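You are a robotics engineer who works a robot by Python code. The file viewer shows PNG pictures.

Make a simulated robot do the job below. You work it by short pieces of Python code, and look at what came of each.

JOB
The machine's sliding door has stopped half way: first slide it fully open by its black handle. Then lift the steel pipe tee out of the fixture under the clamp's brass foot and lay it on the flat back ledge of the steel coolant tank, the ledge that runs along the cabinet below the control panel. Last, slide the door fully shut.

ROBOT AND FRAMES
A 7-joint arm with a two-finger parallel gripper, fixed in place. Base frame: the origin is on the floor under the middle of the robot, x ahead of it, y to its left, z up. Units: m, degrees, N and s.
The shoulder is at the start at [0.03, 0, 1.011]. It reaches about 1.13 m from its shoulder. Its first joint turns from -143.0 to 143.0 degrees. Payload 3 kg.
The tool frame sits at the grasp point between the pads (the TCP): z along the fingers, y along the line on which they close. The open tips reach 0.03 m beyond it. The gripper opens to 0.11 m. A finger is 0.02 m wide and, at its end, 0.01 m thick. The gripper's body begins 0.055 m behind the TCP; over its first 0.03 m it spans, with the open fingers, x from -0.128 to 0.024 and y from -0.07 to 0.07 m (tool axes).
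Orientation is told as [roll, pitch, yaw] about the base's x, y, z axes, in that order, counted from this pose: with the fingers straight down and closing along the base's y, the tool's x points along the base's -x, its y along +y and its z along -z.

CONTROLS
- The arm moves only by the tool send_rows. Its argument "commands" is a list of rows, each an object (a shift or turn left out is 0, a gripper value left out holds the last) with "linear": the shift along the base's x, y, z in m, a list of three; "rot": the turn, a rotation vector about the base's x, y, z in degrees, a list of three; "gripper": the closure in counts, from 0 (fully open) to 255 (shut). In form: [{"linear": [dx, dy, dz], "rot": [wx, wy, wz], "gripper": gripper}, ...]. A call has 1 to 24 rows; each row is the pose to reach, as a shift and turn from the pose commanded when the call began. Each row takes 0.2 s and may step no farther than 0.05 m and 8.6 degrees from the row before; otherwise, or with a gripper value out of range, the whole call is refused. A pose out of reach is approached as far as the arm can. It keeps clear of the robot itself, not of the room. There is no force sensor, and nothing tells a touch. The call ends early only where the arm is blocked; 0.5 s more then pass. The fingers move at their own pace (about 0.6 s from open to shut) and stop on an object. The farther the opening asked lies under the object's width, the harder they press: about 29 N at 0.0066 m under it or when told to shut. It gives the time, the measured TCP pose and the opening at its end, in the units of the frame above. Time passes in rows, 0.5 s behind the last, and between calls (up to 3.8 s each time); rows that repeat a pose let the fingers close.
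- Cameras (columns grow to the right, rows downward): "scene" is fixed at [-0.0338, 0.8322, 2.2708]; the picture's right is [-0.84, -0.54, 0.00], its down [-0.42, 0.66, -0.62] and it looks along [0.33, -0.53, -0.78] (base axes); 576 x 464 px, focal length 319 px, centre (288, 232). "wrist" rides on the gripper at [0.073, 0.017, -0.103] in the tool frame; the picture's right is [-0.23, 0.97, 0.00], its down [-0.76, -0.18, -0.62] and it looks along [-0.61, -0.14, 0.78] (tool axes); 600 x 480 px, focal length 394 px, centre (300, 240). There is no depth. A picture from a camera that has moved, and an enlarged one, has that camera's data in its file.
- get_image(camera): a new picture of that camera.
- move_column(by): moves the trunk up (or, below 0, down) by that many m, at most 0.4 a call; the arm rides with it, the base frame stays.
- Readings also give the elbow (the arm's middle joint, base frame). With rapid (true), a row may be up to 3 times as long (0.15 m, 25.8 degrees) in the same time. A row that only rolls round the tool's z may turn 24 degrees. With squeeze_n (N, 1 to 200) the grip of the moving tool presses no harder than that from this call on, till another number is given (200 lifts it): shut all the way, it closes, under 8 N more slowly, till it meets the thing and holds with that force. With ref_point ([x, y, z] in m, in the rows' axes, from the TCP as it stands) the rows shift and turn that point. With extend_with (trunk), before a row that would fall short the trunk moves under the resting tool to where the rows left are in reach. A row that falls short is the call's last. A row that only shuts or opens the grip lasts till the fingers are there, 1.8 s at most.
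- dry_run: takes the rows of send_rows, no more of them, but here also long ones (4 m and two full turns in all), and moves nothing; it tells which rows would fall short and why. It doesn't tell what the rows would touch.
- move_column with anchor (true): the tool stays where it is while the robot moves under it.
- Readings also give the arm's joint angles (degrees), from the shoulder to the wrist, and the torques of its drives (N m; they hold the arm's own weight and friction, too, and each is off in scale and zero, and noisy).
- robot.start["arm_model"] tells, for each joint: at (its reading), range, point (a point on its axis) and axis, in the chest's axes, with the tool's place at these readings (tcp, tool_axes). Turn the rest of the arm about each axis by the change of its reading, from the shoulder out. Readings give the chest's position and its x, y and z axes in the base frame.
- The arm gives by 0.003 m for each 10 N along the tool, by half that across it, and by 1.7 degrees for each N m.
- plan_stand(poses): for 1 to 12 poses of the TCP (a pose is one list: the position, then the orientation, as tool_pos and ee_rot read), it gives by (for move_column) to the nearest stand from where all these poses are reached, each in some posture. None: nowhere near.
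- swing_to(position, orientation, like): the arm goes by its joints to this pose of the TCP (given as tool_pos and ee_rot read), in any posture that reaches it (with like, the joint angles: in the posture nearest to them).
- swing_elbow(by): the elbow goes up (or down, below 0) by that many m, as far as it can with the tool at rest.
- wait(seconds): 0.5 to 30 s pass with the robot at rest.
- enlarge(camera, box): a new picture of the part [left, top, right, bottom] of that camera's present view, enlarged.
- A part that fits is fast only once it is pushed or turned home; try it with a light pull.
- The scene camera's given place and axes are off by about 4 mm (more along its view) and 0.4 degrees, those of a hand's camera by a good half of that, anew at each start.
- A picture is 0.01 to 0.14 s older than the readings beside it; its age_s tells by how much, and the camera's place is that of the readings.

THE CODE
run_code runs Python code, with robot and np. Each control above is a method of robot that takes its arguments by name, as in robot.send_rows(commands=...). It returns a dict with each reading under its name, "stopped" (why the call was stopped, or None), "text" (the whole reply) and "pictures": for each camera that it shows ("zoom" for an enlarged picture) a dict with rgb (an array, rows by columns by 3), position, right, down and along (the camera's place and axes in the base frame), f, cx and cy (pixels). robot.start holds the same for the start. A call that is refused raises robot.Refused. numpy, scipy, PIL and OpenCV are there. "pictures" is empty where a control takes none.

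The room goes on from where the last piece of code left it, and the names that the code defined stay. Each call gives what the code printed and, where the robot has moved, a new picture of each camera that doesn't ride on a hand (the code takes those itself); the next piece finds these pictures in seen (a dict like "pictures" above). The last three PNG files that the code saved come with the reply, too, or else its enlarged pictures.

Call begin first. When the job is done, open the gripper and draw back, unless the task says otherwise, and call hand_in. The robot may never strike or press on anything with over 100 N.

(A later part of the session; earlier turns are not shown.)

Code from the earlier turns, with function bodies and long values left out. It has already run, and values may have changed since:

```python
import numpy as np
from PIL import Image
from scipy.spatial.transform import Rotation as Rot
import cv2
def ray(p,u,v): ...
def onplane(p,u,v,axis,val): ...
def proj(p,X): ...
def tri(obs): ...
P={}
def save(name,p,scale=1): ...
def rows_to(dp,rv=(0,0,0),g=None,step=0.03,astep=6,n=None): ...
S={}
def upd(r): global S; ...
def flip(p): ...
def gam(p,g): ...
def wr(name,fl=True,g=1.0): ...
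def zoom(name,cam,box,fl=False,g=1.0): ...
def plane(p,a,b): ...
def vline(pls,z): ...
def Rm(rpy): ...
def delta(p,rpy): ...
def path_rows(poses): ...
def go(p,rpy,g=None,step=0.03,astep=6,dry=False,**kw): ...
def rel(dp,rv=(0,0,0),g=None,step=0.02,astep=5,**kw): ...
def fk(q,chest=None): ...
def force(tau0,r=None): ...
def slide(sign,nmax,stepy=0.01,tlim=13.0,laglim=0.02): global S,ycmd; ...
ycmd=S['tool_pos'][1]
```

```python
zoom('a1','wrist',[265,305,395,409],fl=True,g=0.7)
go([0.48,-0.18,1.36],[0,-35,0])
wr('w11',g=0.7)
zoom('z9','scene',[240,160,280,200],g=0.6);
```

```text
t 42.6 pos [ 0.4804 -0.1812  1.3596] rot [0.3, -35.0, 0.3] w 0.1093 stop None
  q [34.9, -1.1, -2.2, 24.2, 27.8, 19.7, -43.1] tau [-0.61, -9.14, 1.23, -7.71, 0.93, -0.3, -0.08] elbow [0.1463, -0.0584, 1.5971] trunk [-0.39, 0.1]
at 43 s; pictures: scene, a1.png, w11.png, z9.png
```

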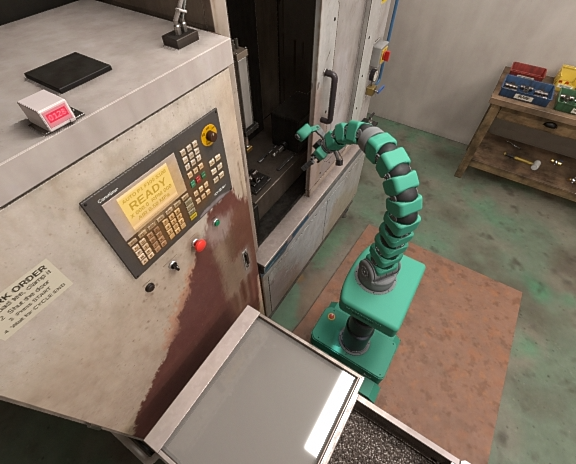

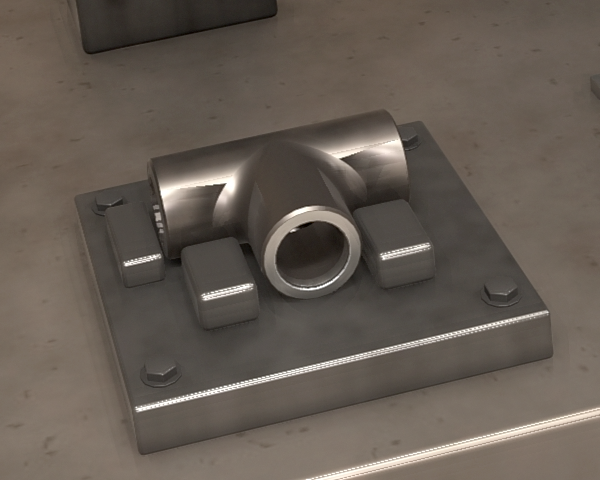

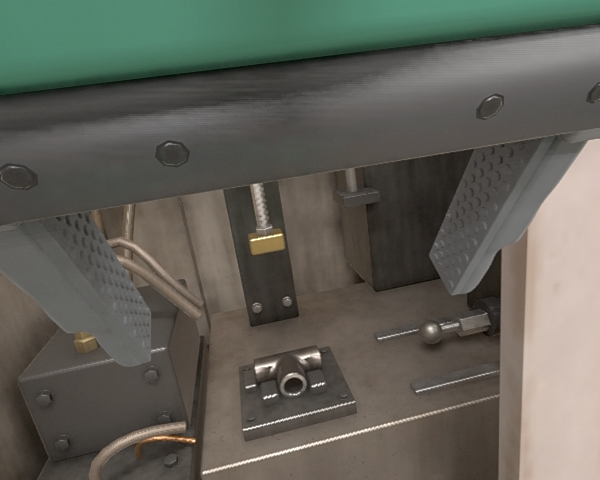

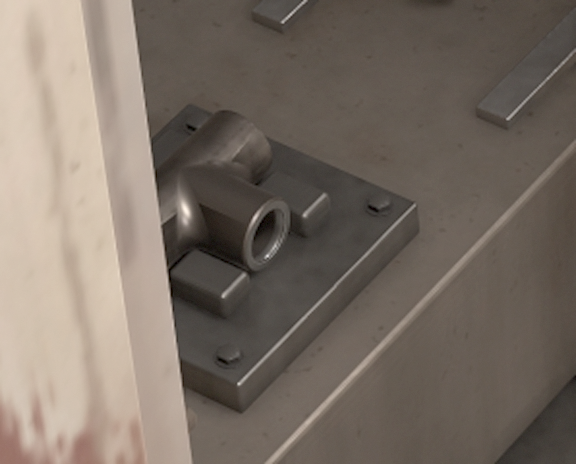

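```python
zoom('a2','wrist',[225,335,365,447],fl=True,g=0.7)
print(tri([(P['a1'],311,252),(P['z9'],267,233),(P['w11'],292,384),(P['w9'],249,457)]))
print('foot',tri([(P['w10'],313,243),(P['w11'],267,244),(P['w9'],225,326)]))
go([0.52,-0.06,1.33],[0,-35,-15])
wr('w12',g=0.7)
uv=proj(P['w12'],[0.80,-0.17,1.13]);print(uv)
zoom('a3','wrist',[uv[0]-80,uv[1]-64,uv[0]+80,uv[1]+64],fl=True,g=0.7);
```

```text
(array([ 0.8121, -0.1908,  1.0666]), [array([  5.9, -14.3]), array([ 1.7, 15.6]), array([0.4, 0.1]), array([-0.2, -1.8])])
foot (array([ 0.864 , -0.1899,  1.2501]), [array([ 0.3, -0.9]), array([-0.9,  0.1]), array([0.5, 0.8])])
t 44.1 pos [ 0.52   -0.0608  1.3287] rot [0.0, -35.2, -15.2] w 0.1093 stop None
  q [21.8, -2.4, -17.0, 25.5, 43.4, 17.7, -16.8] tau [-0.25, -9.44, 3.93, -6.61, 0.39, -0.39, -0.1] elbow [0.1776, 0.0863, 1.563] trunk [-0.39, 0.1]
[302.9772 331.7766]
at 44 s; pictures: scene, a2.png, w12.png, a3.png
```

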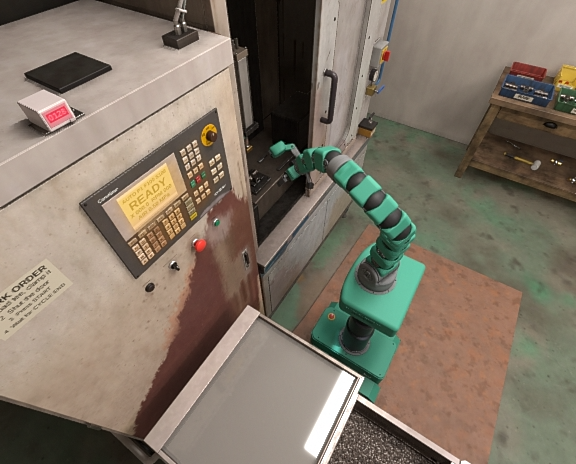

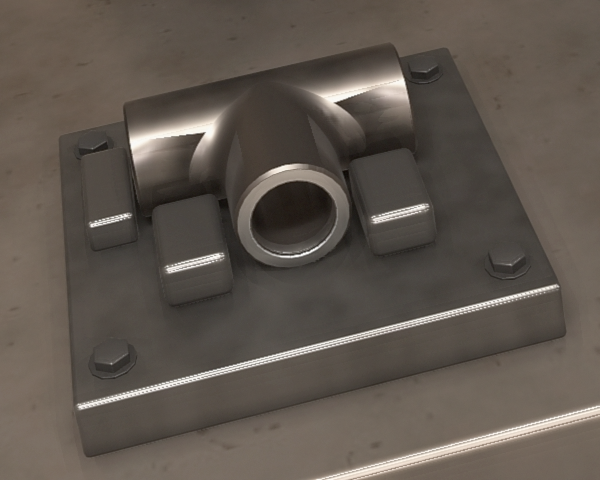

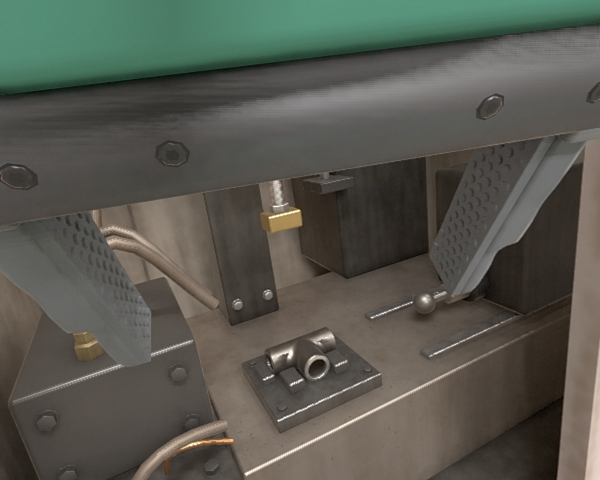

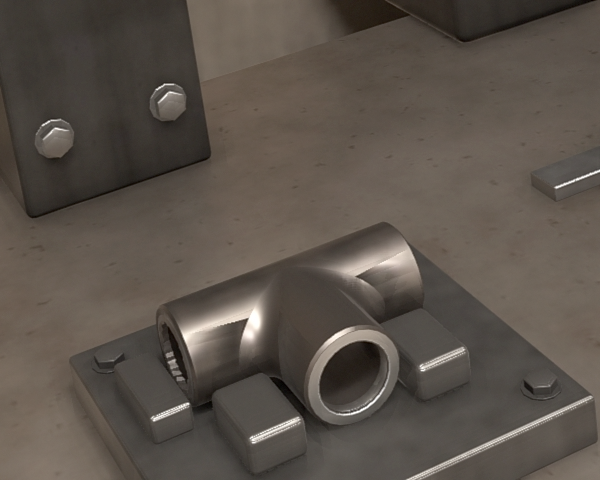

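```python
a1,a2,a3=P['a1'],P['a2'],P['a3']
def T3(name,*uv,ps=None):
    ps=ps or (a1,a2,a3)
    X,e=tri([(p,*u) for p,u in zip(ps,uv) if u is not None]);print(name,X,[tuple(x.tolist()) for x in e]);return X
mouth=T3('mouth',(311,253),(294,218),(353,377))
T3('boltFR',(501,289),(508,258),(540,383))
T3('boltBL',(108,202),(93,142),(107,357))
T3('boltFL',(159,369),(112,354),None)
T3('plate FR',(549,313),(559,286),(594,397))
T3('plate BL',(75,196),(60,136),(70,356))
T3('blkL front l',(202,298),(166,271),(251,441))
T3('blkL front r',(254,287),(225,257),(302,420))
T3('blkR front l',(380,256),(372,219),(421,370))
T3('blkR front r',(431,245),(430,207),(467,350))
T3('blkS front l',(124,265),(89,224),(151,419))
T3('run top L',(153,160),(125,104),(163,305))
T3('run top R',(388,110),(392,44),(387,222))
for p,w_ in ((a1,98),(a2,111),(a3,93)): print('dia',w_/p['f']*((mouth-p['position'])@p['along']))
ps=(P['w10'],P['w11'],P['w12'])
T3('foot',(313,243),(267,244),(283,221),ps=ps)
T3('ball',(443,320),(431,333),(424,303),ps=ps)
T3('post bolt',(316,295),(287,301),(268,294),ps=ps)
T3('box corner',(237,326),(167,360),(193,341),ps=ps)
T3('table FL',(264,426),(204,473),(246,475),ps=ps)
```

```text
mouth [ 0.8252 -0.1921  1.0533] [(3.3, -4.2), (-1.9, 1.1), (-1.1, 3.6)]
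boltFR [ 0.8042 -0.2558  1.0358] [(3.4, -4.6), (-2.0, 2.1), (-1.0, 3.0)]
boltBL [ 0.9199 -0.1288  1.0343] [(1.9, -6.4), (-0.7, 1.7), (-0.7, 5.1)]
boltFL [ 0.8174 -0.1285  1.0247] [(-0.8, -1.6), (1.0, 1.7)]
plate FR [ 0.788  -0.2674  1.0343] [(3.4, -6.0), (-1.8, 3.2), (-1.1, 3.4)]
plate BL [ 0.9302 -0.1165  1.0339] [(2.2, -6.0), (-1.1, 0.5), (-0.6, 5.9)]
blkL front l [ 0.8212 -0.1493  1.0481] [(2.5, -4.7), (-1.2, 0.8), (-0.9, 4.5)]
blkL front r [ 0.8196 -0.1684  1.049 ] [(2.4, -5.2), (-1.1, 1.4), (-0.9, 4.3)]
blkR front l [ 0.82   -0.2164  1.0495] [(3.5, -4.5), (-1.8, 3.0), (-1.5, 2.2)]
blkR front r [ 0.8188 -0.2355  1.0501] [(3.2, -4.6), (-1.9, 2.0), (-1.0, 3.0)]
blkS front l [ 0.8588 -0.1261  1.044 ] [(1.5, -6.0), (-0.3, 1.5), (-0.6, 5.0)]
run top L [ 0.8817 -0.1448  1.0717] [(0.3, -5.9), (0.0, 1.1), (0.4, 5.0)]
run top R [ 0.8792 -0.2397  1.0731] [(1.3, -6.2), (-0.7, 2.4), (-0.0, 4.0)]
dia 0.035724957477296315
dia 0.035748495779006545
dia 0.032979193660585465
foot [ 0.8618 -0.19    1.2509] [(0.6, -1.0), (-0.7, -0.0), (0.1, 1.2)]
ball [ 0.8723 -0.4207  1.0543] [(0.5, -1.6), (-0.5, 0.7), (0.1, 1.1)]
post bolt [ 1.075  -0.2218  1.061 ] [(0.2, -1.7), (-0.3, 0.6), (0.2, 1.4)]
box corner [ 0.7992 -0.0472  1.1596] [(-0.1, 2.0), (-1.8, -7.3), (3.0, 4.9)]
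table FL [ 0.7647 -0.0627  1.0063] [(1.1, -0.4), (-0.6, -0.0), (-0.8, 0.8)]
at 44 s; pictures: none, as the robot has not moved
```

```python
z1=P['z1']
for x in (0.48,0.50,0.52):
    print(x,'ledge back corners',onplane(z1,246,159,0,x),onplane(z1,45,419,0,x))
for z in (0.8,0.85,0.9,0.95):
    print(z,[onplane(z1,*uv,2,z).round(3) for uv in [(246,159),(268,173),(45,419),(72,442),(468,298)]])
print('estop',onplane(z1,153,44,0,0.47),'cab edge',onplane(z1,268,100,0,0.5))
print(tri([(P['w0'],551,103),(z1,240,54)]))
go([0.36,-0.02,1.36],[0,-35,0])
go([0.30,0.30,1.30],[0,-10,30],dry=True)
```

```text
0.48 ledge back corners [0.48   0.3731 0.8895] [0.48   1.005  0.8898]
0.5 ledge back corners [0.5    0.3552 0.8357] [0.5    1.0118 0.836 ]
0.52 ledge back corners [0.52   0.3373 0.7819] [0.52   1.0185 0.7823]
0.8 [array([0.513, 0.343, 0.8  ]), array([0.442, 0.344, 0.8  ]), array([0.513, 1.016, 0.8  ]), array([0.439, 1.014, 0.8  ]), array([-0.112,  0.346,  0.8  ])]
0.85 [array([0.495, 0.36 , 0.85 ]), array([0.426, 0.361, 0.85 ]), array([0.495, 1.01 , 0.85 ]), array([0.423, 1.008, 0.85 ]), array([-0.11 ,  0.363,  0.85 ])]
0.9 [array([0.476, 0.377, 0.9  ]), array([0.41 , 0.377, 0.9  ]), array([0.476, 1.004, 0.9  ]), array([0.407, 1.002, 0.9  ]), array([-0.107,  0.379,  0.9  ])]
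0.95 [array([0.457, 0.393, 0.95 ]), array([0.394, 0.394, 0.95 ]), array([0.458, 0.997, 0.95 ]), array([0.39 , 0.995, 0.95 ]), array([-0.104,  0.396,  0.95 ])]
estop [0.47   0.5124 1.5321] cab edge [0.5    0.244  0.9674]
(array([0.5414, 0.242 , 1.0962]), [array([ 3. , 26.7]), array([10.1,  8.2])])
t 46.5 pos [ 0.3629 -0.0206  1.3598] rot [-0.1, -34.6, -0.2] w 0.1093 stop None
  q [18.0, -10.1, -10.7, 30.1, 36.4, 20.5, -32.8] tau [0.07, -4.03, 2.02, -6.52, 0.75, -0.59, -0.03] elbow [0.0156, 0.0855, 1.579] trunk [-0.39, 0.1]
every row is in reach
at 46 s; pictures: scene
```

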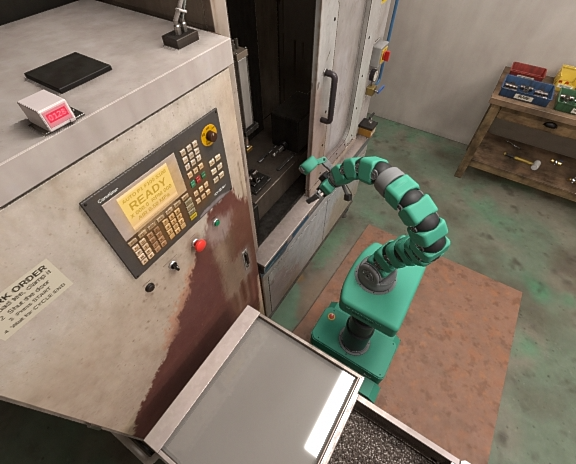

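```python
go([0.28,0.28,1.28],[0,-5,35])
wr('w13',g=0.9)
go([0.26,0.45,1.20],[0,-5,10],dry=True)
```

```text
t 49.1 pos [0.2768 0.2786 1.2816] rot [-0.2, -5.2, 35.1] w 0.1093 stop None
  q [-18.2, -4.8, -26.5, 23.9, 53.8, 32.1, -21.1] tau [0.43, -7.28, 5.8, -4.05, 0.22, -0.39, -0.05] elbow [0.0246, 0.2089, 1.5297] trunk [-0.39, 0.1]
every row is in reach
at 49 s; pictures: scene, w13.png
```

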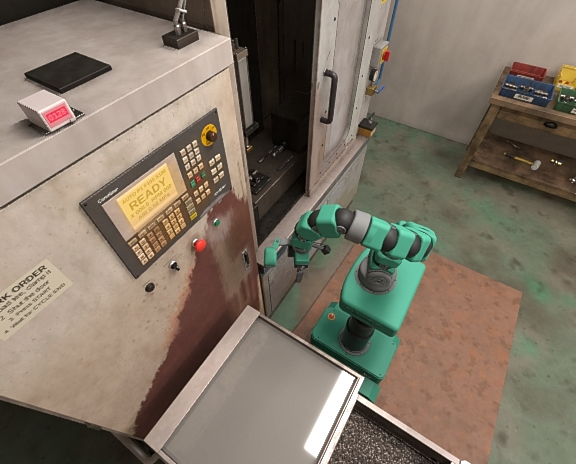

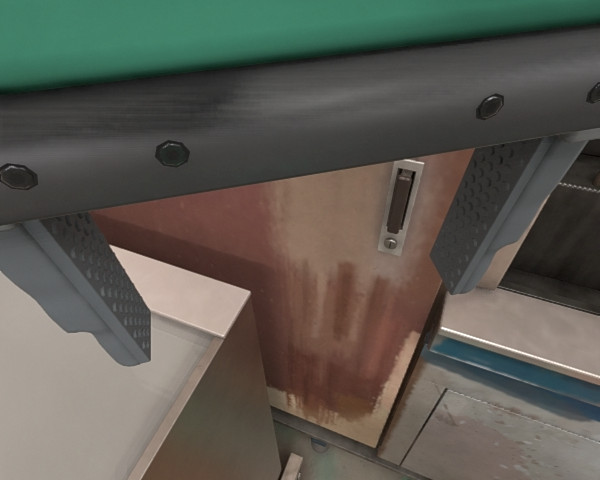

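```python
print(tri([(P['w13'],250,292),(z1,246,159)]))
print(tri([(P['w13'],224,338),(z1,268,173)]))
print(tri([(P['w13'],391,243),(P['w0'],551,103)]))
go([0.28,0.46,1.18],[0,-5,5])
wr('w14',g=1.0)
go([0.30,0.34,1.10],[0,-15,20])
wr('w15',g=1.0);
```

```text
(array([0.436 , 0.4106, 0.9979]), [array([ 1.8, -2.5]), array([0.9, 1.3])])
(array([0.3738, 0.4104, 0.9957]), [array([ 2.5, -4.2]), array([1.6, 1.7])])
(array([0.5421, 0.272 , 1.0259]), [array([0. , 0.1]), array([0.1, 0.1])])
t 50.9 pos [0.283  0.4595 1.178 ] rot [0.2, -4.6, 5.3] w 0.1093 stop None
  q [-23.8, 3.5, -30.7, 17.1, 56.9, 28.8, 37.3] tau [-0.3, -9.77, 10.3, -7.04, -0.13, 0.25, 0.03] elbow [0.089, 0.3027, 1.4668] trunk [-0.39, 0.1]
t 52.3 pos [0.2992 0.3409 1.1   ] rot [0.6, -15.0, 19.6] w 0.1093 stop None
  q [-49.0, 2.3, -22.4, 31.4, 54.6, 14.8, 0.7] tau [0.19, -11.35, 4.25, -2.47, 0.0, -1.01, -0.02] elbow [0.0624, 0.2528, 1.4689] trunk [-0.39, 0.1]
at 52 s; pictures: scene, w14.png, w15.png
```

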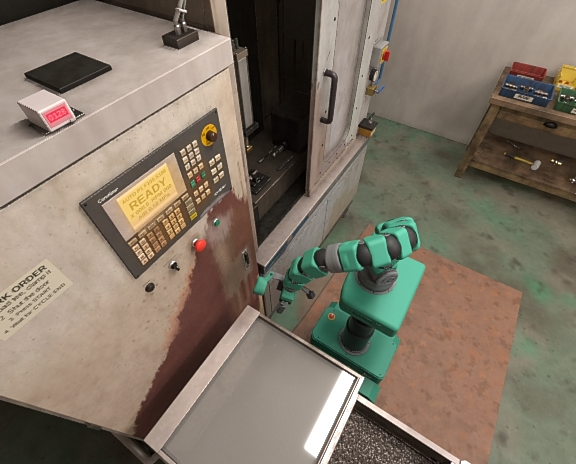

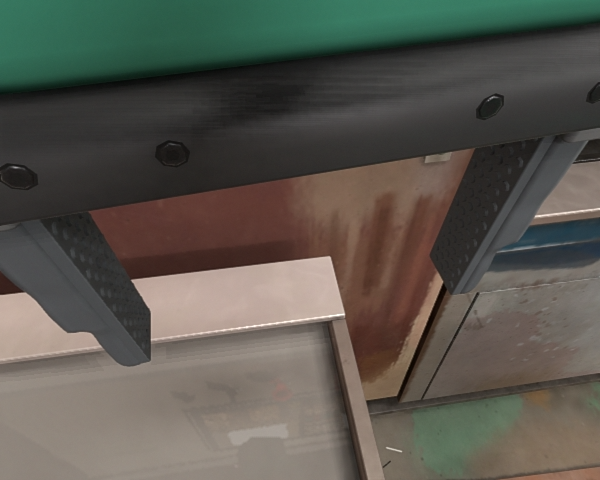

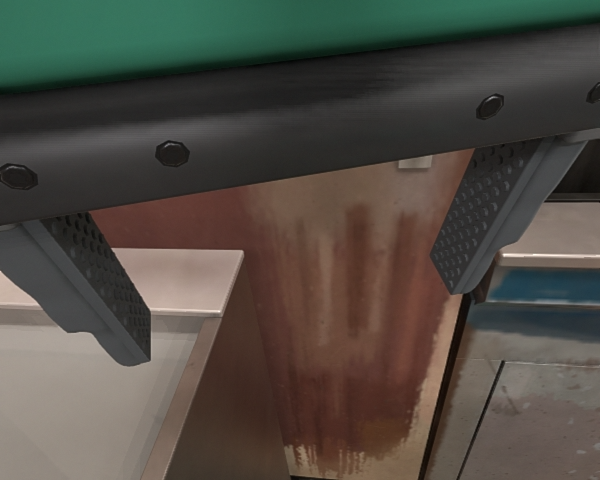

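```python
ps=(P['w13'],P['w14'],P['w15'])
Lb=T3('back corner',(250,292),(330,257),(243,251),ps=ps)
Lf=T3('front corner',(225,336),(345,315),(223,313),ps=ps)
zl=(Lb[2]+Lf[2])/2
print('back edge',onplane(P['w14'],140,280,2,zl),onplane(P['w14'],10,295,2,zl),onplane(P['w13'],115,247,2,zl))
print('front edge',onplane(P['w14'],160,338,2,zl),onplane(P['w14'],10,359,2,zl))
print('scene',[onplane(z1,*uv,2,zl).round(4) for uv in [(246,159),(268,173),(45,419),(72,442),(468,298)]])
go([0.30,0.34,1.20],[0,-35,10])
for th in (45,55,60,65):
    poses=[[0.86,-0.192,1.065,0,-th,0],[0.70,-0.192,1.15,0,-th,0],[0.39,0.52,1.03,0,-th,0],[0.39,0.52,1.12,0,-th,0]]
    print(th,robot.plan_stand(poses=poses[:2])['text'],robot.plan_stand(poses=poses[2:])['text'],robot.plan_stand(poses=poses)['text'])
```

```text
back corner [0.4393 0.4143 0.9894] [(1.0, -1.3), (1.4, 0.5), (-2.6, 1.4)]
front corner [0.3765 0.4135 0.9864] [(1.4, -0.8), (1.0, 0.2), (-3.1, 1.2)]
back edge [0.4406 0.5937 0.9879] [0.441  0.7087 0.9879] [0.4386 0.6201 0.9879]
front edge [0.3768 0.5687 0.9879] [0.3753 0.6857 0.9879]
scene [array([0.4434, 0.4058, 0.9879]), array([0.3816, 0.4065, 0.9879]), array([0.4435, 0.9928, 0.9879]), array([0.3783, 0.9908, 0.9879]), array([-0.1024,  0.4082,  0.9879])]
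t 53.5 pos [0.298  0.3411 1.2   ] rot [-0.5, -35.3, 10.4] w 0.1093 stop None
  q [-57.7, -1.6, -30.6, 31.2, 49.0, 14.9, 23.7] tau [-0.33, -11.03, 3.21, -2.6, -0.36, -1.01, 0.0] elbow [-0.0399, 0.224, 1.4654] trunk [-0.39, 0.1]
45 by: 0.0 by: 0.0 by: 0.0
55 by: 0.0 by: 0.0 by: 0.0
60 by: 0.0 by: 0.0 by: 0.0
65 by: 0.0 by: 0.0 by: 0.0
at 53 s; pictures: scene
```

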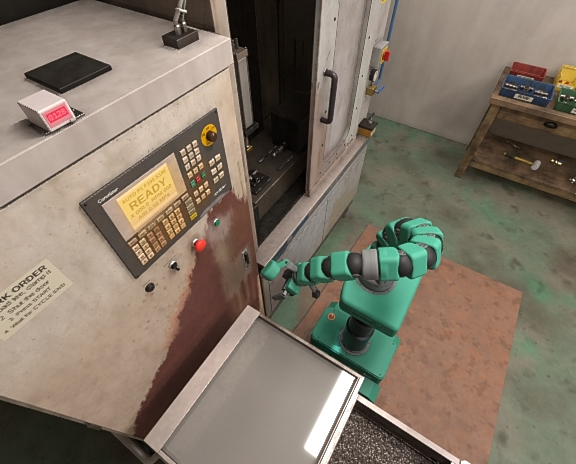

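```python
from PIL import ImageDraw
R0=np.diag([-1.,1,-1])
def toolR(rpy): return Rm(rpy).as_matrix()@R0
def boxedges(lo,hi):
    c=np.array([[x,y,z] for x in (lo[0],hi[0]) for y in (lo[1],hi[1]) for z in (lo[2],hi[2])])
    return [(c[i],c[j]) for i in range(8) for j in range(i+1,8) if bin(i^j).count('1')==1]
def overlay(p,segs,name,scale=2,crop=None):
    im=Image.fromarray(p['rgb']).resize((p['rgb'].shape[1]*scale,p['rgb'].shape[0]*scale),Image.LANCZOS);d=ImageDraw.Draw(im)
    for a,b,col in segs: d.line([tuple(proj(p,a)*scale),tuple(proj(p,b)*scale)],fill=col,width=1)
    if crop: im=im.crop([c*scale for c in crop])
    im.save(name+'.png')
def toolsegs(pos,rpy):
    R=toolR(rpy);out=[]
    for lo,hi,col in [((-0.135,-0.028,-0.125),(-0.08,0.028,-0.055),'red'),((0.058,0.002,-0.125),(0.092,0.035,-0.10),'yellow'),((-0.01,0.04,-0.03),(0.01,0.05,0.03),'cyan')]:
        out+=[(pos+R@a,pos+R@b,col) for a,b in boxedges(lo,hi)]
    return out
overlay(P['z6'],toolsegs(np.array([0.5112,-0.187,1.521]),[0,-90,0]),'o1',crop=(150,90,480,420))
overlay(P['z3'],toolsegs(np.array([0.3713,-0.0196,1.4278]),[0,0,0]),'o2',crop=(100,170,420,460))
zoom('z10','scene',[245,245,335,320])
overlay(P['z10'],toolsegs(np.array(S['tool_pos']),S['ee_rot']),'o3')
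```

```text
at 53 s; pictures: o2.png, z10.png, o3.png
```

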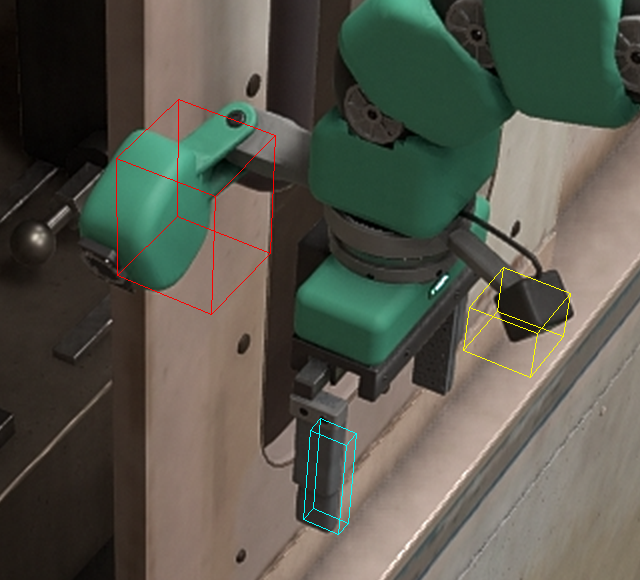

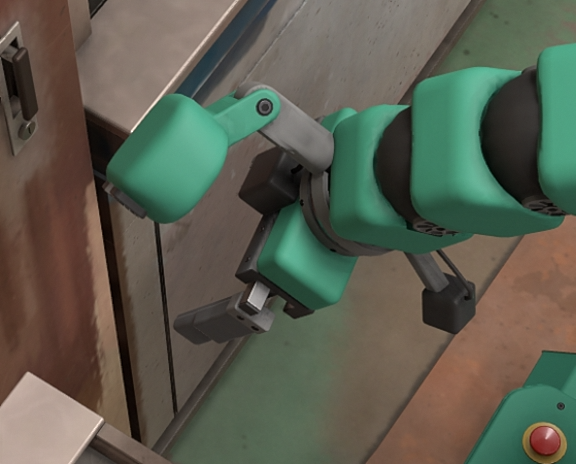

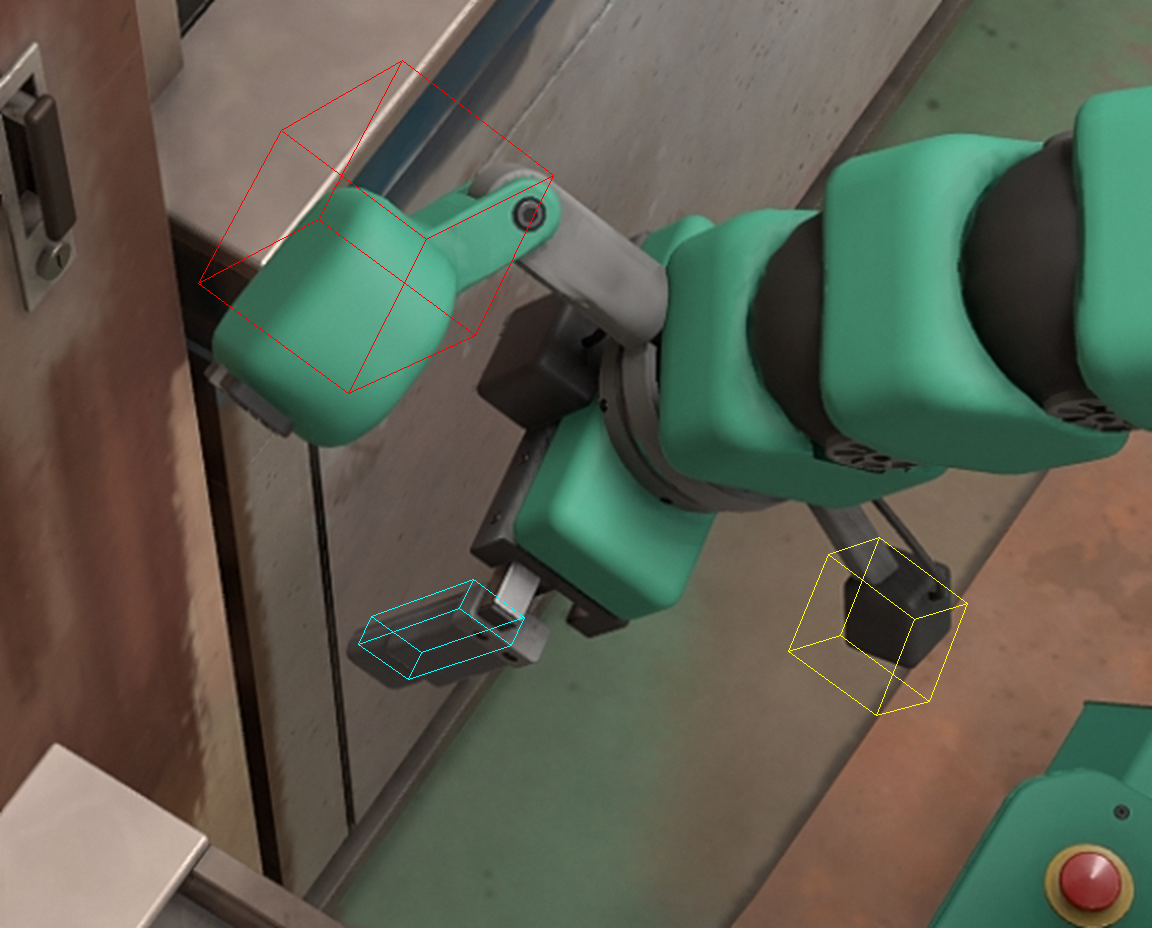

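```python
def intool(p,pos,rpy):
    R=toolR(rpy);q=dict(p);q['position']=R.T@(np.array(p['position'])-pos)
    for k in ('right','down','along'): q[k]=R.T@np.array(p[k])
    return q
v0=intool(P['z3'],np.array([0.3713,-0.0196,1.4278]),[0,0,0.1])
v0b=intool(P['z2'],np.array([0.3713,-0.0196,1.4278]),[0,0,0.1])
v1=intool(P['z6'],np.array([0.5112,-0.187,1.521]),[0,-90,0])
v2=intool(P['z10'],np.array(S['tool_pos']),S['ee_rot'])
v3=intool(P['z5'],np.array([0.3403,-0.0211,1.4295]),[-0.4,-50,0.1])
ps=(v0b,v1,v2,v3)
T3('pivot',(416,75),(409,187),(264,107),(506,417),ps=ps)
T3('lens',(328,172),(303,174),(124,203),(358,456),ps=ps)
T3('bulge centre',(356,134),(343,172),(168,158),(408,430),ps=ps)
T3('cam',(368,322),(341,373),(448,303),ps=(v0,v1,v2))
print(72/v0b['f']*np.linalg.norm(v0b['position']))
```

```text
pivot [-0.0886 -0.0032 -0.1416] [(-0.5, 4.4), (2.9, -0.1), (-0.2, -0.9), (1.3, -0.6)]
lens [-0.1187  0.0667 -0.0902] [(-1.1, 4.4), (3.7, -1.3), (-2.3, -3.4), (2.9, 3.7)]
bulge centre [-0.1131  0.0386 -0.1078] [(-1.4, 4.1), (4.0, -3.1), (-0.9, -1.6), (2.8, 4.3)]
cam [ 0.0786  0.0088 -0.1131] [(-1.1, 4.1), (3.7, -1.3), (2.0, -0.4)]
0.05538286131356029
at 53 s; pictures: none, as the robot has not moved
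```

```python
ps=(P['w10'],P['w11'],P['w12'])
T3('hose end',(257,302),(198,315),(217,304),ps=ps)
T3('hose apex',(188,243),(118,243),(110,234),ps=ps)
T3('copper tip',(258,401),(195,440),(233,441),ps=ps)
T3('hose2 tip',(252,387),(185,428),(226,425),ps=ps)
T3('foot BL',(300,252),(251,256),(270,232),ps=ps)
T3('foot BR',(328,248),(285,250),(302,225),ps=ps)
print('clamp body',tri([(P['w9'],243,252),(P['z2'],203,8)]))
print([onplane(P['w9'],*uv,0,0.84) for uv in [(176,263),(243,252)]])
# coolant level: inner wall bottom at ledge corner
zoom('z11','scene',[230,295,290,345])
go([0.36,0.0,1.28],[0,-55,0])
go([0.55,-0.17,1.20],[0,-65,0],dry=True)
```

```text
hose end [ 0.8487 -0.0851  1.1749] [(0.7, -1.8), (-0.5, 1.0), (-0.4, 1.3)]
hose apex [0.9196 0.0089 1.2718] [(1.5, -1.5), (-0.8, 1.2), (-1.3, 0.7)]
copper tip [ 0.7791 -0.0593  1.0432] [(0.3, -1.1), (0.1, 0.8), (-0.5, 0.8)]
hose2 tip [ 0.7675 -0.0548  1.0761] [(0.5, 0.2), (-0.4, -1.0), (-0.1, 0.9)]
foot BL [ 0.8494 -0.166   1.2437] [(1.2, -1.0), (-1.4, -0.7), (0.1, 2.0)]
foot BR [ 0.8524 -0.2115  1.2415] [(0.4, -1.2), (-0.8, -0.3), (0.4, 1.8)]
clamp body (array([ 0.8215, -0.2412,  1.3715]), [array([ 2. , -4.3]), array([-1.3,  7.3])])
[array([ 0.84  , -0.1407,  1.3659]), array([ 0.84  , -0.2373,  1.3636])]
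t 58.1 pos [0.3266 0.1992 1.2367] rot [-1.0, -43.2, 6.5] w 0.1093 stop None
  q [-58.3, -7.2, 3.4, 36.7, -63.4, 15.4, 96.2] tau [-0.18, -6.01, -1.56, -5.36, -1.15, 0.0, 0.03] elbow [0.0685, 0.0209, 1.5542] trunk [-0.39, 0.1]
would fall short: row 1, 2, 3, 4, 5, 6, 7, 8, 9, 10, 11, 12, 13, 14, 15 (row 1: joint 4 at its end (1 is at the shoulder); short by 0.025 m and 1.0 degrees; another posture of the arm reaches the last pose; with extend_with the robot looks for a place from which the rows are in reach)
at 58 s; pictures: scene, z11.png
```

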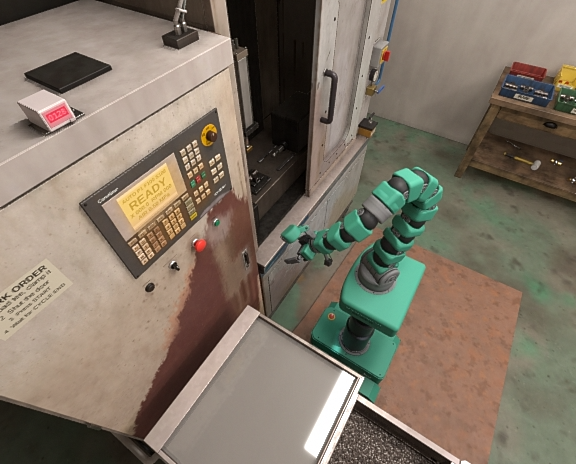

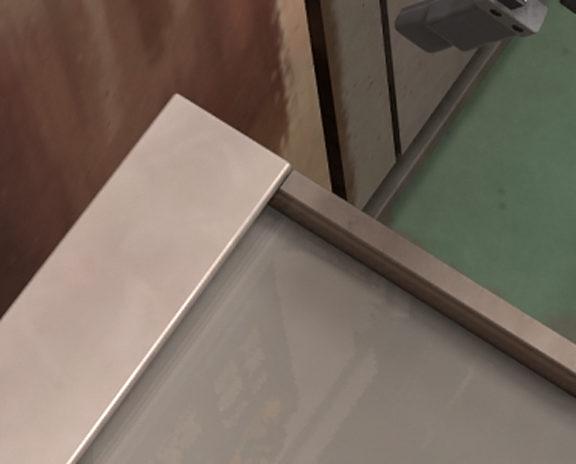

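```python
print(S['text'])
e=onplane(P['z11'],400,270,2,0.984);print(e,onplane(P['z11'],400,287,1,e[1]))
print(robot.plan_stand(poses=[[0.36,0,1.28,0,-55,0],[0.36,0.2,1.2,0,-65,0],[0.86,-0.192,1.073,0,-65,0],[0.40,0.55,1.03,0,-65,0]])['text'])
print(robot.plan_stand(poses=[[0.42,0,1.2,0,-65,0],[0.42,0.2,1.2,0,-65,0],[0.42,0.35,1.15,0,-65,0],[0.86,-0.192,1.073,0,-65,0],[0.40,0.55,1.03,0,-65,0]])['text'])
```

```text
t: 58.1
tool_pos: [0.3266, 0.1992, 1.2367]
ee_rot: [-1.0, -43.2, 6.5]
gripper_width: 0.1093
joint angles: [-58.3, -7.2, 3.4, 36.7, -63.4, 15.4, 96.2]
joint torques: [-0.18, -6.01, -1.56, -5.36, -1.15, 0.0, 0.03]
elbow: [0.0685, 0.0209, 1.5542]
out of reach, approached as far as the arm can: row 6 (row 6: joint 4 at its end (1 is at the shoulder); short by 0.03 m and 2.0 degrees)
joints allow a turn about the tool's z of: [110.0, -270.0]
trunk travel left (down, up): [-0.39, 0.1]
chest position: [0.0007, 0.0001, 1.0981]
chest axes: [[1.0, 0.0, -0.0002], [0.0, 1.0, 0.0], [0.0002, 0.0, 1.0]]
[0.3082 0.4194 0.984 ] [0.3092 0.4194 0.9632]
by: -0.2
by: -0.2
at 58 s; pictures: scene
```

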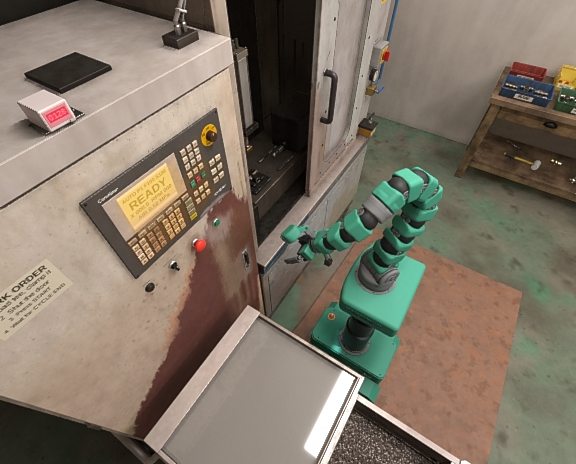

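```python
r=upd(robot.move_column(by=-0.22,anchor=True));print(r['text'])
def interp(poses,step=0.04,astep=7):
    p0=np.array(S['tool_pos']);R0_=Rm(S['ee_rot']);pp,Rp=p0,R0_;rows=[]
    for p,rpy in poses:
        p=np.array(p,float);R=Rm(rpy);rv=(R*Rp.inv()).as_rotvec()
        n=max(1,int(np.ceil(max(np.linalg.norm(p-pp)/step,np.degrees(np.linalg.norm(rv))/astep))))
        for i in range(1,n+1):
            Ri=Rot.from_rotvec(rv*i/n)*Rp
            rows.append({'linear':(pp+(p-pp)*i/n-p0).tolist(),'rot':(Ri*R0_.inv()).as_rotvec(degrees=True).tolist()})
        pp,Rp=p,R
    return rows
print(robot.dry_run(commands=path_rows([([0.40,0.0,1.25],[0,-55,0]),([0.50,-0.15,1.22],[0,-60,0]),([0.70,-0.192,1.14],[0,-65,0]),([0.80,-0.192,1.09],[0,-65,0]),([0.86,-0.192,1.073],[0,-65,0])]))['text'])
```

```text
t 61.9 pos [0.3271 0.2008 1.2372] rot [-1.2, -43.2, 6.4] w 0.1093 stop None
  q [-79.6, -8.2, 8.9, 24.9, -58.8, 31.0, 69.4] tau [0.47, -3.55, -3.98, -6.38, -1.94, -0.29, 0.03] elbow [0.0956, -0.0415, 1.3856] trunk [-0.17, 0.32]
t: 61.9
tool_pos: [0.3271, 0.2008, 1.2372]
ee_rot: [-1.2, -43.2, 6.4]
gripper_width: 0.1093
joint angles: [-79.6, -8.2, 8.9, 24.9, -58.8, 31.0, 69.4]
joint torques: [0.47, -3.55, -3.98, -6.38, -1.94, -0.29, 0.03]
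elbow: [0.0956, -0.0415, 1.3856]
trunk travel left (down, up): [-0.17, 0.32]
chest position: [0.0001, -0.0013, 0.8787]
chest axes: [[1.0, 0.0, -0.0002], [0.0, 1.0, 0.0], [0.0002, 0.0, 1.0]]
every row is in reach
at 62 s; pictures: scene
```

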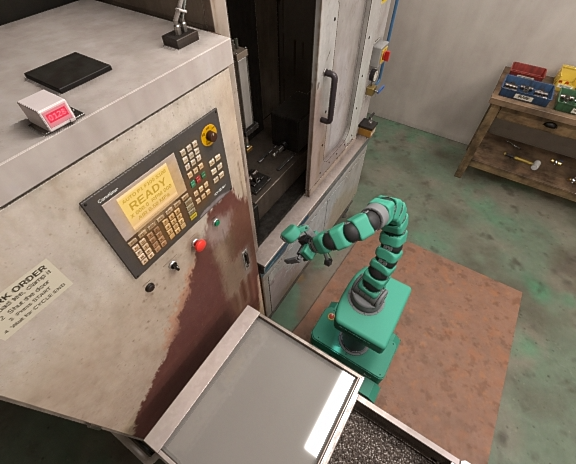

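```python
def run(poses,step=0.035,astep=6,g=None,**kw):
    rows=interp(poses,step,astep)
    assert len(rows)<=24,len(rows)
    if g is not None:
        for r_ in rows: r_['gripper']=g
    t=robot.dry_run(commands=rows)['text']
    if 'every row is in reach' not in t: print('NOT RUN:',t);return None
    r=upd(robot.send_rows(commands=rows,**kw))
    if 'out of reach' in r['text']: print(r['text'])
    return r
run([([0.40,0.0,1.25],[0,-55,0]),([0.50,-0.15,1.22],[0,-55,0])])
run([([0.64,-0.192,1.17],[0,-50,0])])
wr('w16',g=0.7)
uv=proj(P['w16'],[0.86,-0.192,1.05]);print(uv)
zoom('a4','wrist',[uv[0]-100,min(uv[1]-80,320),uv[0]+100,min(uv[1]+80,480)],fl=True,g=0.7);
```

```text
t 65.5 pos [ 0.5006 -0.1497  1.2199] rot [0.3, -55.0, -0.2] w 0.1093 stop None
  q [-12.3, -8.2, 30.1, 23.8, -74.6, 19.7, 18.7] tau [0.6, -5.96, -6.95, -4.12, -0.53, -0.96, 0.06] elbow [0.0829, -0.2095, 1.2959] trunk [-0.17, 0.32]
t 67.5 pos [ 0.6409 -0.1929  1.1694] rot [-0.2, -50.1, 0.2] w 0.1093 stop None
  q [-25.4, -1.0, 30.3, 15.5, -65.2, 18.7, 0.1] tau [0.11, -8.97, -12.28, -2.47, 0.08, -0.92, 0.04] elbow [0.2219, -0.1927, 1.2847] trunk [-0.17, 0.32]
[287.6553 377.1669]
at 68 s; pictures: scene, w16.png, a4.png
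```

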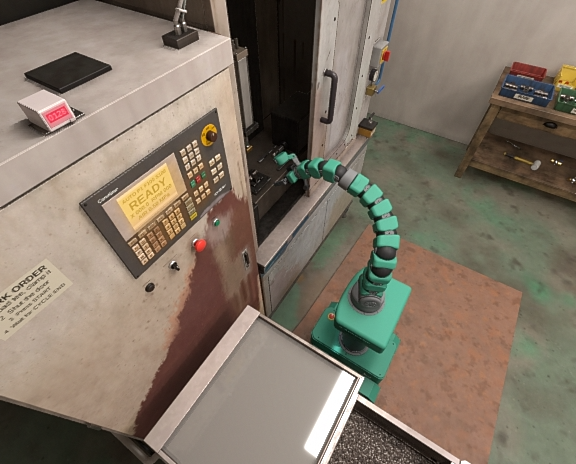

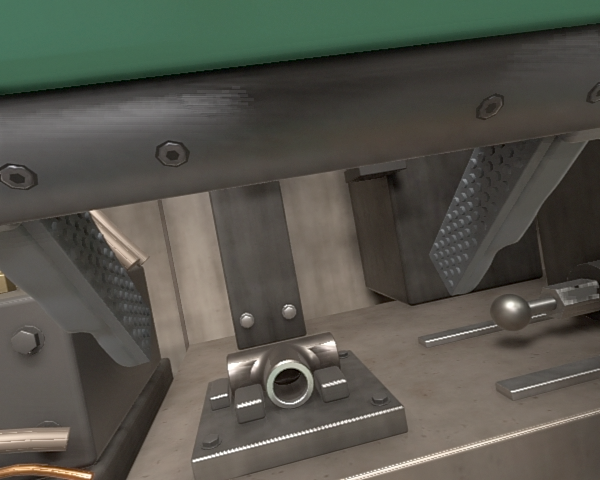

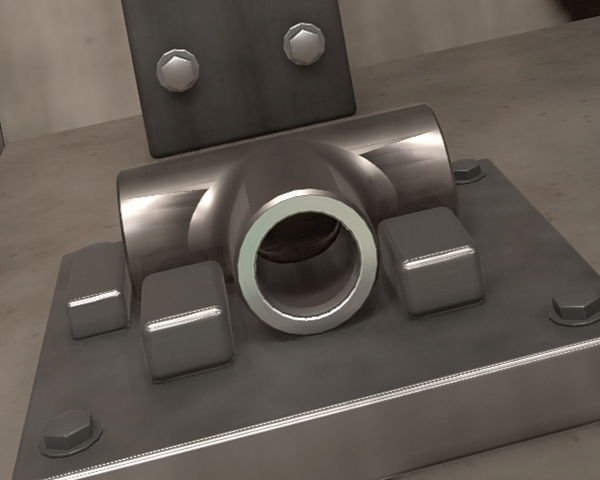

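```python
run([([0.72,-0.192,1.15],[0,-38,0])])
wr('w17',g=0.7)
uv=proj(P['w17'],[0.86,-0.192,1.05]);print(uv)
zoom('a5','wrist',[uv[0]-125,min(uv[1]-100,280),uv[0]+125,min(uv[1]+100,480)],fl=True,g=0.7);
```

```text
t 69.7 pos [ 0.7175 -0.1922  1.1494] rot [0.2, -38.5, -0.2] w 0.1093 stop None
  q [-33.9, 12.2, 26.3, 0.0, -27.7, 28.4, -27.3] tau [-0.19, -11.05, -11.72, -4.29, 0.75, -0.81, -0.01] elbow [0.3692, -0.0892, 1.263] trunk [-0.17, 0.32]
[287.2442 340.1533]
at 70 s; pictures: scene, w17.png, a5.png
```

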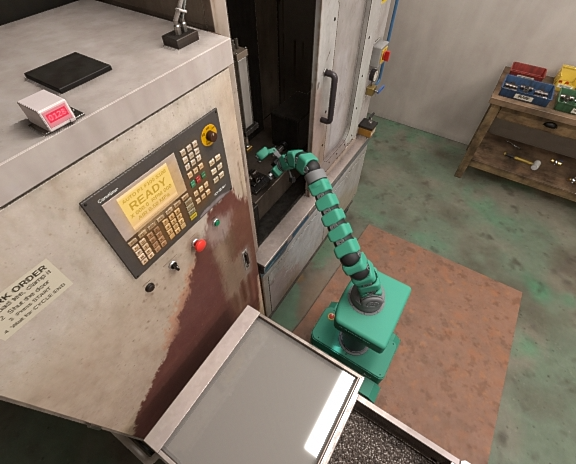

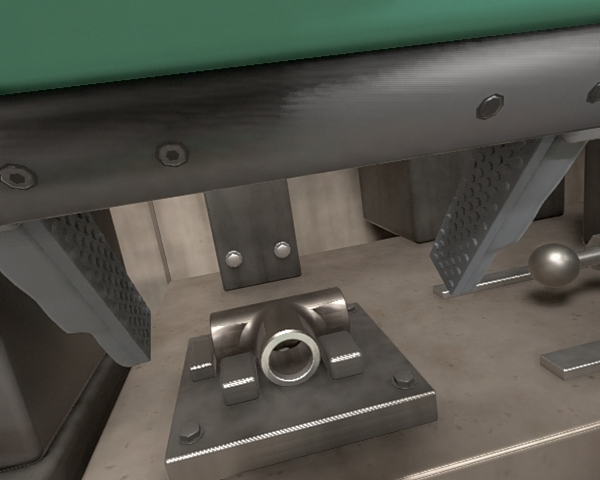

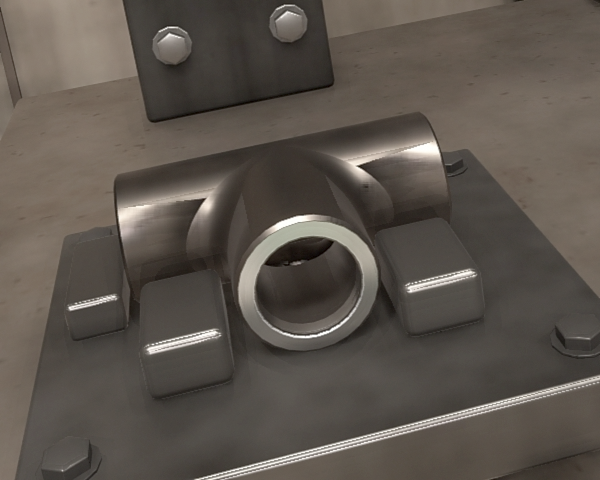

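```python
a4,a5=P['a4'],P['a5'];ps=(a1,a2,a3,a4,a5)
mouth=T3('mouth',(311,253),(294,218),(353,377),(308,264),(309,286),ps=ps)
T3('boltFR',(501,289),(508,258),(540,383),(575,301),(578,325),ps=ps)
T3('boltFL',(159,369),(112,354),None,(69,422),(66,452),ps=ps)
T3('blkL front l',(202,298),(166,271),(251,441),(146,327),(146,351),ps=ps)
T3('blkL front r',(254,287),(225,257),(302,420),(221,312),(220,334),ps=ps)
T3('blkR front l',(380,256),(372,219),(421,370),(404,266),(406,289),ps=ps)
T3('blkS front l',(124,265),(89,224),(151,419),(69,304),(68,308),ps=ps)
T3('blkS front r',(161,256),(130,216),(190,404),(119,294),(117,297),ps=ps)
T3('run top L',(153,160),(125,104),(163,305),(120,172),(117,175),ps=ps)
T3('run top R',(388,110),(392,44),(387,222),(427,104),(421,112),ps=ps)
for p,w_ in ((a4,141),(a5,143)): print('dia',w_/p['f']*((mouth-p['position'])@p['along']))
def circ(c,ax,r,col,n=24):
    ax=np.array(ax,float);ax/=np.linalg.norm(ax);u=np.cross(ax,[0,0,1]);u/=np.linalg.norm(u);v=np.cross(ax,u)
    pts=[c+r*(u*np.cos(t)+v*np.sin(t)) for t in np.linspace(0,2*np.pi,n+1)]
    return [(pts[i],pts[i+1],col) for i in range(n)]
def teesegs(c,L=0.096,B=0.048,r=0.0172):
    c=np.array(c)
    return circ(c+[0,L/2,0],[0,1,0],r,'red')+circ(c-[0,L/2,0],[0,1,0],r,'red')+circ(c-[B,0,0],[1,0,0],r,'yellow')
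C=mouth+[0.048,0,0]
for k in ('a3','a4','a5'): overlay(P[k],teesegs(C),'o_'+k,scale=1)
```

```text
mouth [ 0.82   -0.1906  1.0575] [(2.1, -5.3), (-5.6, 1.4), (0.9, 2.4), (-0.7, 3.7), (4.1, -1.4)]
boltFR [ 0.7995 -0.2539  1.0406] [(2.2, -7.4), (-5.1, 0.6), (1.2, 0.1), (-0.6, 5.9), (3.0, 3.8)]
boltFL [ 0.7938 -0.1281  1.0444] [(3.5, -7.6), (-6.5, 3.4), (-2.1, 4.3), (5.0, 3.0)]
blkL front l [ 0.8137 -0.1479  1.0538] [(1.0, -5.7), (-6.5, 2.0), (1.9, 3.5), (0.1, 2.8), (5.0, -2.2)]
blkL front r [ 0.8136 -0.1668  1.0537] [(0.6, -5.7), (-6.0, 2.7), (1.0, 3.9), (-0.4, 1.3), (6.5, -1.8)]
blkR front l [ 0.8158 -0.2149  1.0529] [(2.3, -5.5), (-4.8, 3.1), (-0.0, 1.1), (-0.4, 3.8), (3.7, -1.4)]
blkS front l [ 0.8503 -0.125   1.05  ] [(0.2, -6.7), (-5.6, 2.9), (2.1, 4.2), (-0.5, 1.5), (5.1, -1.6)]
blkS front r [ 0.8488 -0.1391  1.0508] [(0.5, -5.3), (-4.7, 2.2), (1.0, 4.7), (-0.7, -0.4), (5.4, -1.3)]
run top L [ 0.8733 -0.1433  1.077 ] [(-1.3, -6.2), (-5.3, 2.5), (2.6, 4.3), (0.1, 0.4), (5.3, -1.0)]
run top R [ 0.8741 -0.2382  1.0767] [(0.7, -7.3), (-3.0, 2.0), (2.0, 2.5), (-1.7, 3.3), (2.4, 0.1)]
dia 0.036788746352671195
dia 0.03710418561216359
at 70 s; pictures: o_a3.png, o_a4.png, o_a5.png
```

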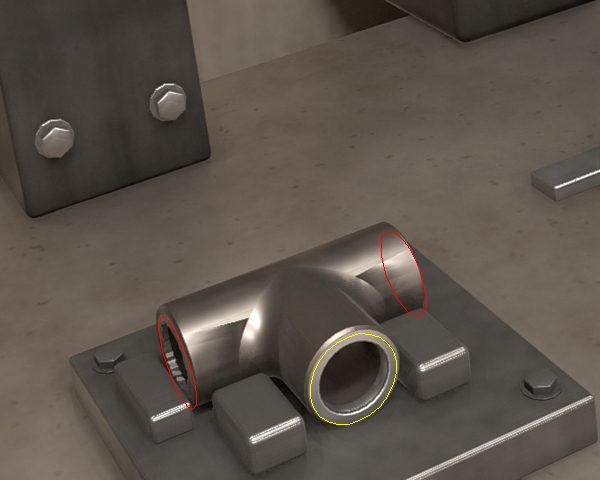

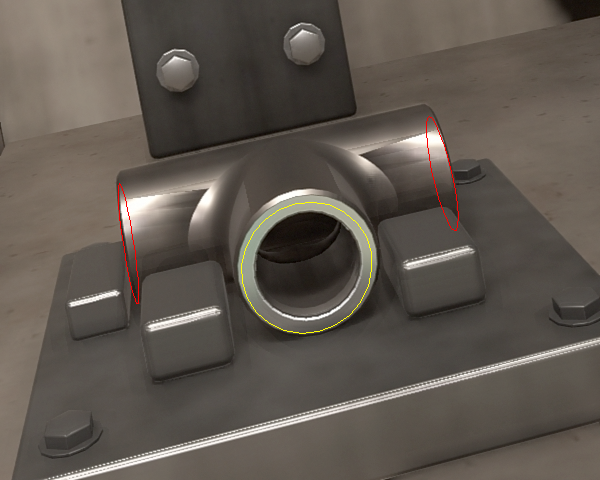

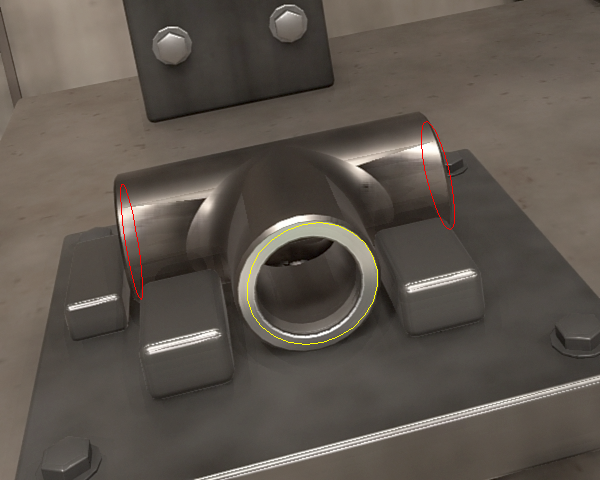

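```python
p=P['w17'];Rt=toolR(S['ee_rot']);pos=np.array(S['tool_pos'])
for t in [(-0.01,0.0547,0.03),(0.01,0.0547,0.03),(-0.01,-0.0547,0.03),(0.01,-0.0547,0.03)]: print(t,proj(p,pos+Rt@np.array(t)))
run([([0.75,-0.190,1.12],[0,-65,0]),([0.80,-0.190,1.095],[0,-65,0])],step=0.02,astep=5)
wr('w18',g=0.7)
zoom('z12','scene',[235,135,305,205],g=0.7);
```

```text
(-0.01, 0.0547, 0.03) [156.7561 313.1794]
(0.01, 0.0547, 0.03) [157.0806 364.1039]
(-0.01, -0.0547, 0.03) [428.257  259.2681]
(0.01, -0.0547, 0.03) [450.4352 300.6623]
t 72.1 pos [ 0.801  -0.1908  1.0942] rot [0.3, -64.4, -0.1] w 0.1093 stop None
  q [-32.6, 8.6, 33.8, 9.6, -29.0, 9.6, -30.4] tau [-0.29, -13.11, -13.88, -4.18, 0.48, -0.81, 0.08] elbow [0.3554, -0.1412, 1.2076] trunk [-0.17, 0.32]
at 72 s; pictures: scene, w18.png, z12.png
```

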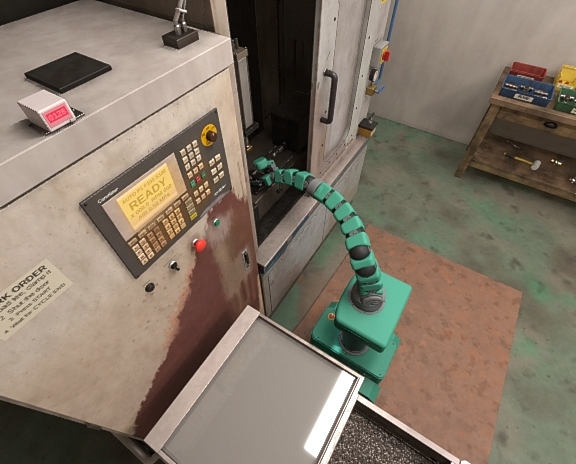

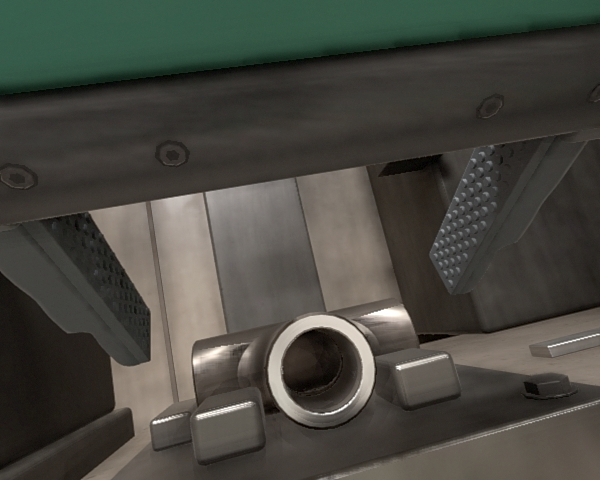

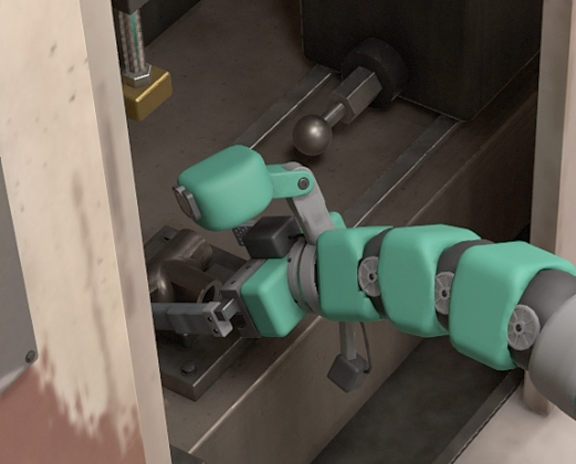

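```python
v4=intool(P['z12'],np.array(S['tool_pos']),S['ee_rot'])
g=np.mgrid[-0.18:-0.06:0.003,-0.04:0.11:0.003,-0.17:-0.04:0.003].reshape(3,-1).T
keep=np.ones(len(g),bool)
for v in (v0b,v1,v2,v3,v4):
    im=v['rgb'].astype(int);m=((im[...,1]>im[...,0]*1.25)&(im[...,1]>50)).astype(np.uint8)
    m=cv2.dilate(m,np.ones((9,9),np.uint8))
    X=g-v['position'];z=X@v['along'];u=(v['cx']+v['f']*(X@v['right'])/z).astype(int);w_=(v['cy']+v['f']*(X@v['down'])/z).astype(int)
    ins=(u>=0)&(u<m.shape[1])&(w_>=0)&(w_<m.shape[0]);ok=np.ones(len(g),bool);ok[ins]=m[w_[ins],u[ins]]>0;keep&=ok
H=g[keep];print(len(H),H.min(0),H.max(0))
def boxd(X,lo,hi): return np.linalg.norm(np.maximum(0,np.maximum(np.array(lo)-X,X-np.array(hi))),axis=1).min()
print('foot',tri([(P['w10'],300,252),(P['w11'],251,256),(P['w12'],270,232),(P['z12'],139,121)]))
for th in (62,65,68):
  for pos in ([0.856,-0.19,1.077],[0.856,-0.19,1.10],[0.83,-0.19,1.105]):
    X=np.array(pos)+H@toolR([0,-th,0]).T
    print(th,pos,round(boxd(X,(0.848,-0.214,1.24),(0.89,-0.165,1.4)),4),X.max(0))
```

```text
10364 [-0.141 -0.04  -0.17 ] [-0.063  0.095 -0.041]
foot (array([ 0.8493, -0.1678,  1.2461]), [array([ 2.1, -2.6]), array([-0.2, -2.7]), array([ 1.2, -0.2]), array([-2.3, 11.5])])
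62 [0.856, -0.19, 1.077] 0.0082 [ 0.8587 -0.095   1.2593]
62 [0.856, -0.19, 1.1] 0.0 [ 0.8587 -0.095   1.2823]
62 [0.83, -0.19, 1.105] 0.0179 [ 0.8327 -0.095   1.2873]
65 [0.856, -0.19, 1.077] 0.0135 [ 0.8523 -0.095   1.2563]
65 [0.856, -0.19, 1.1] 0.0016 [ 0.8523 -0.095   1.2793]
65 [0.83, -0.19, 1.105] 0.0243 [ 0.8263 -0.095   1.2843]
68 [0.856, -0.19, 1.077] 0.0195 [ 0.8462 -0.095   1.2534]
68 [0.856, -0.19, 1.1] 0.0075 [ 0.8462 -0.095   1.2764]
68 [0.83, -0.19, 1.105] 0.0304 [ 0.8202 -0.095   1.2814]
at 72 s; pictures: none, as the robot has not moved
```

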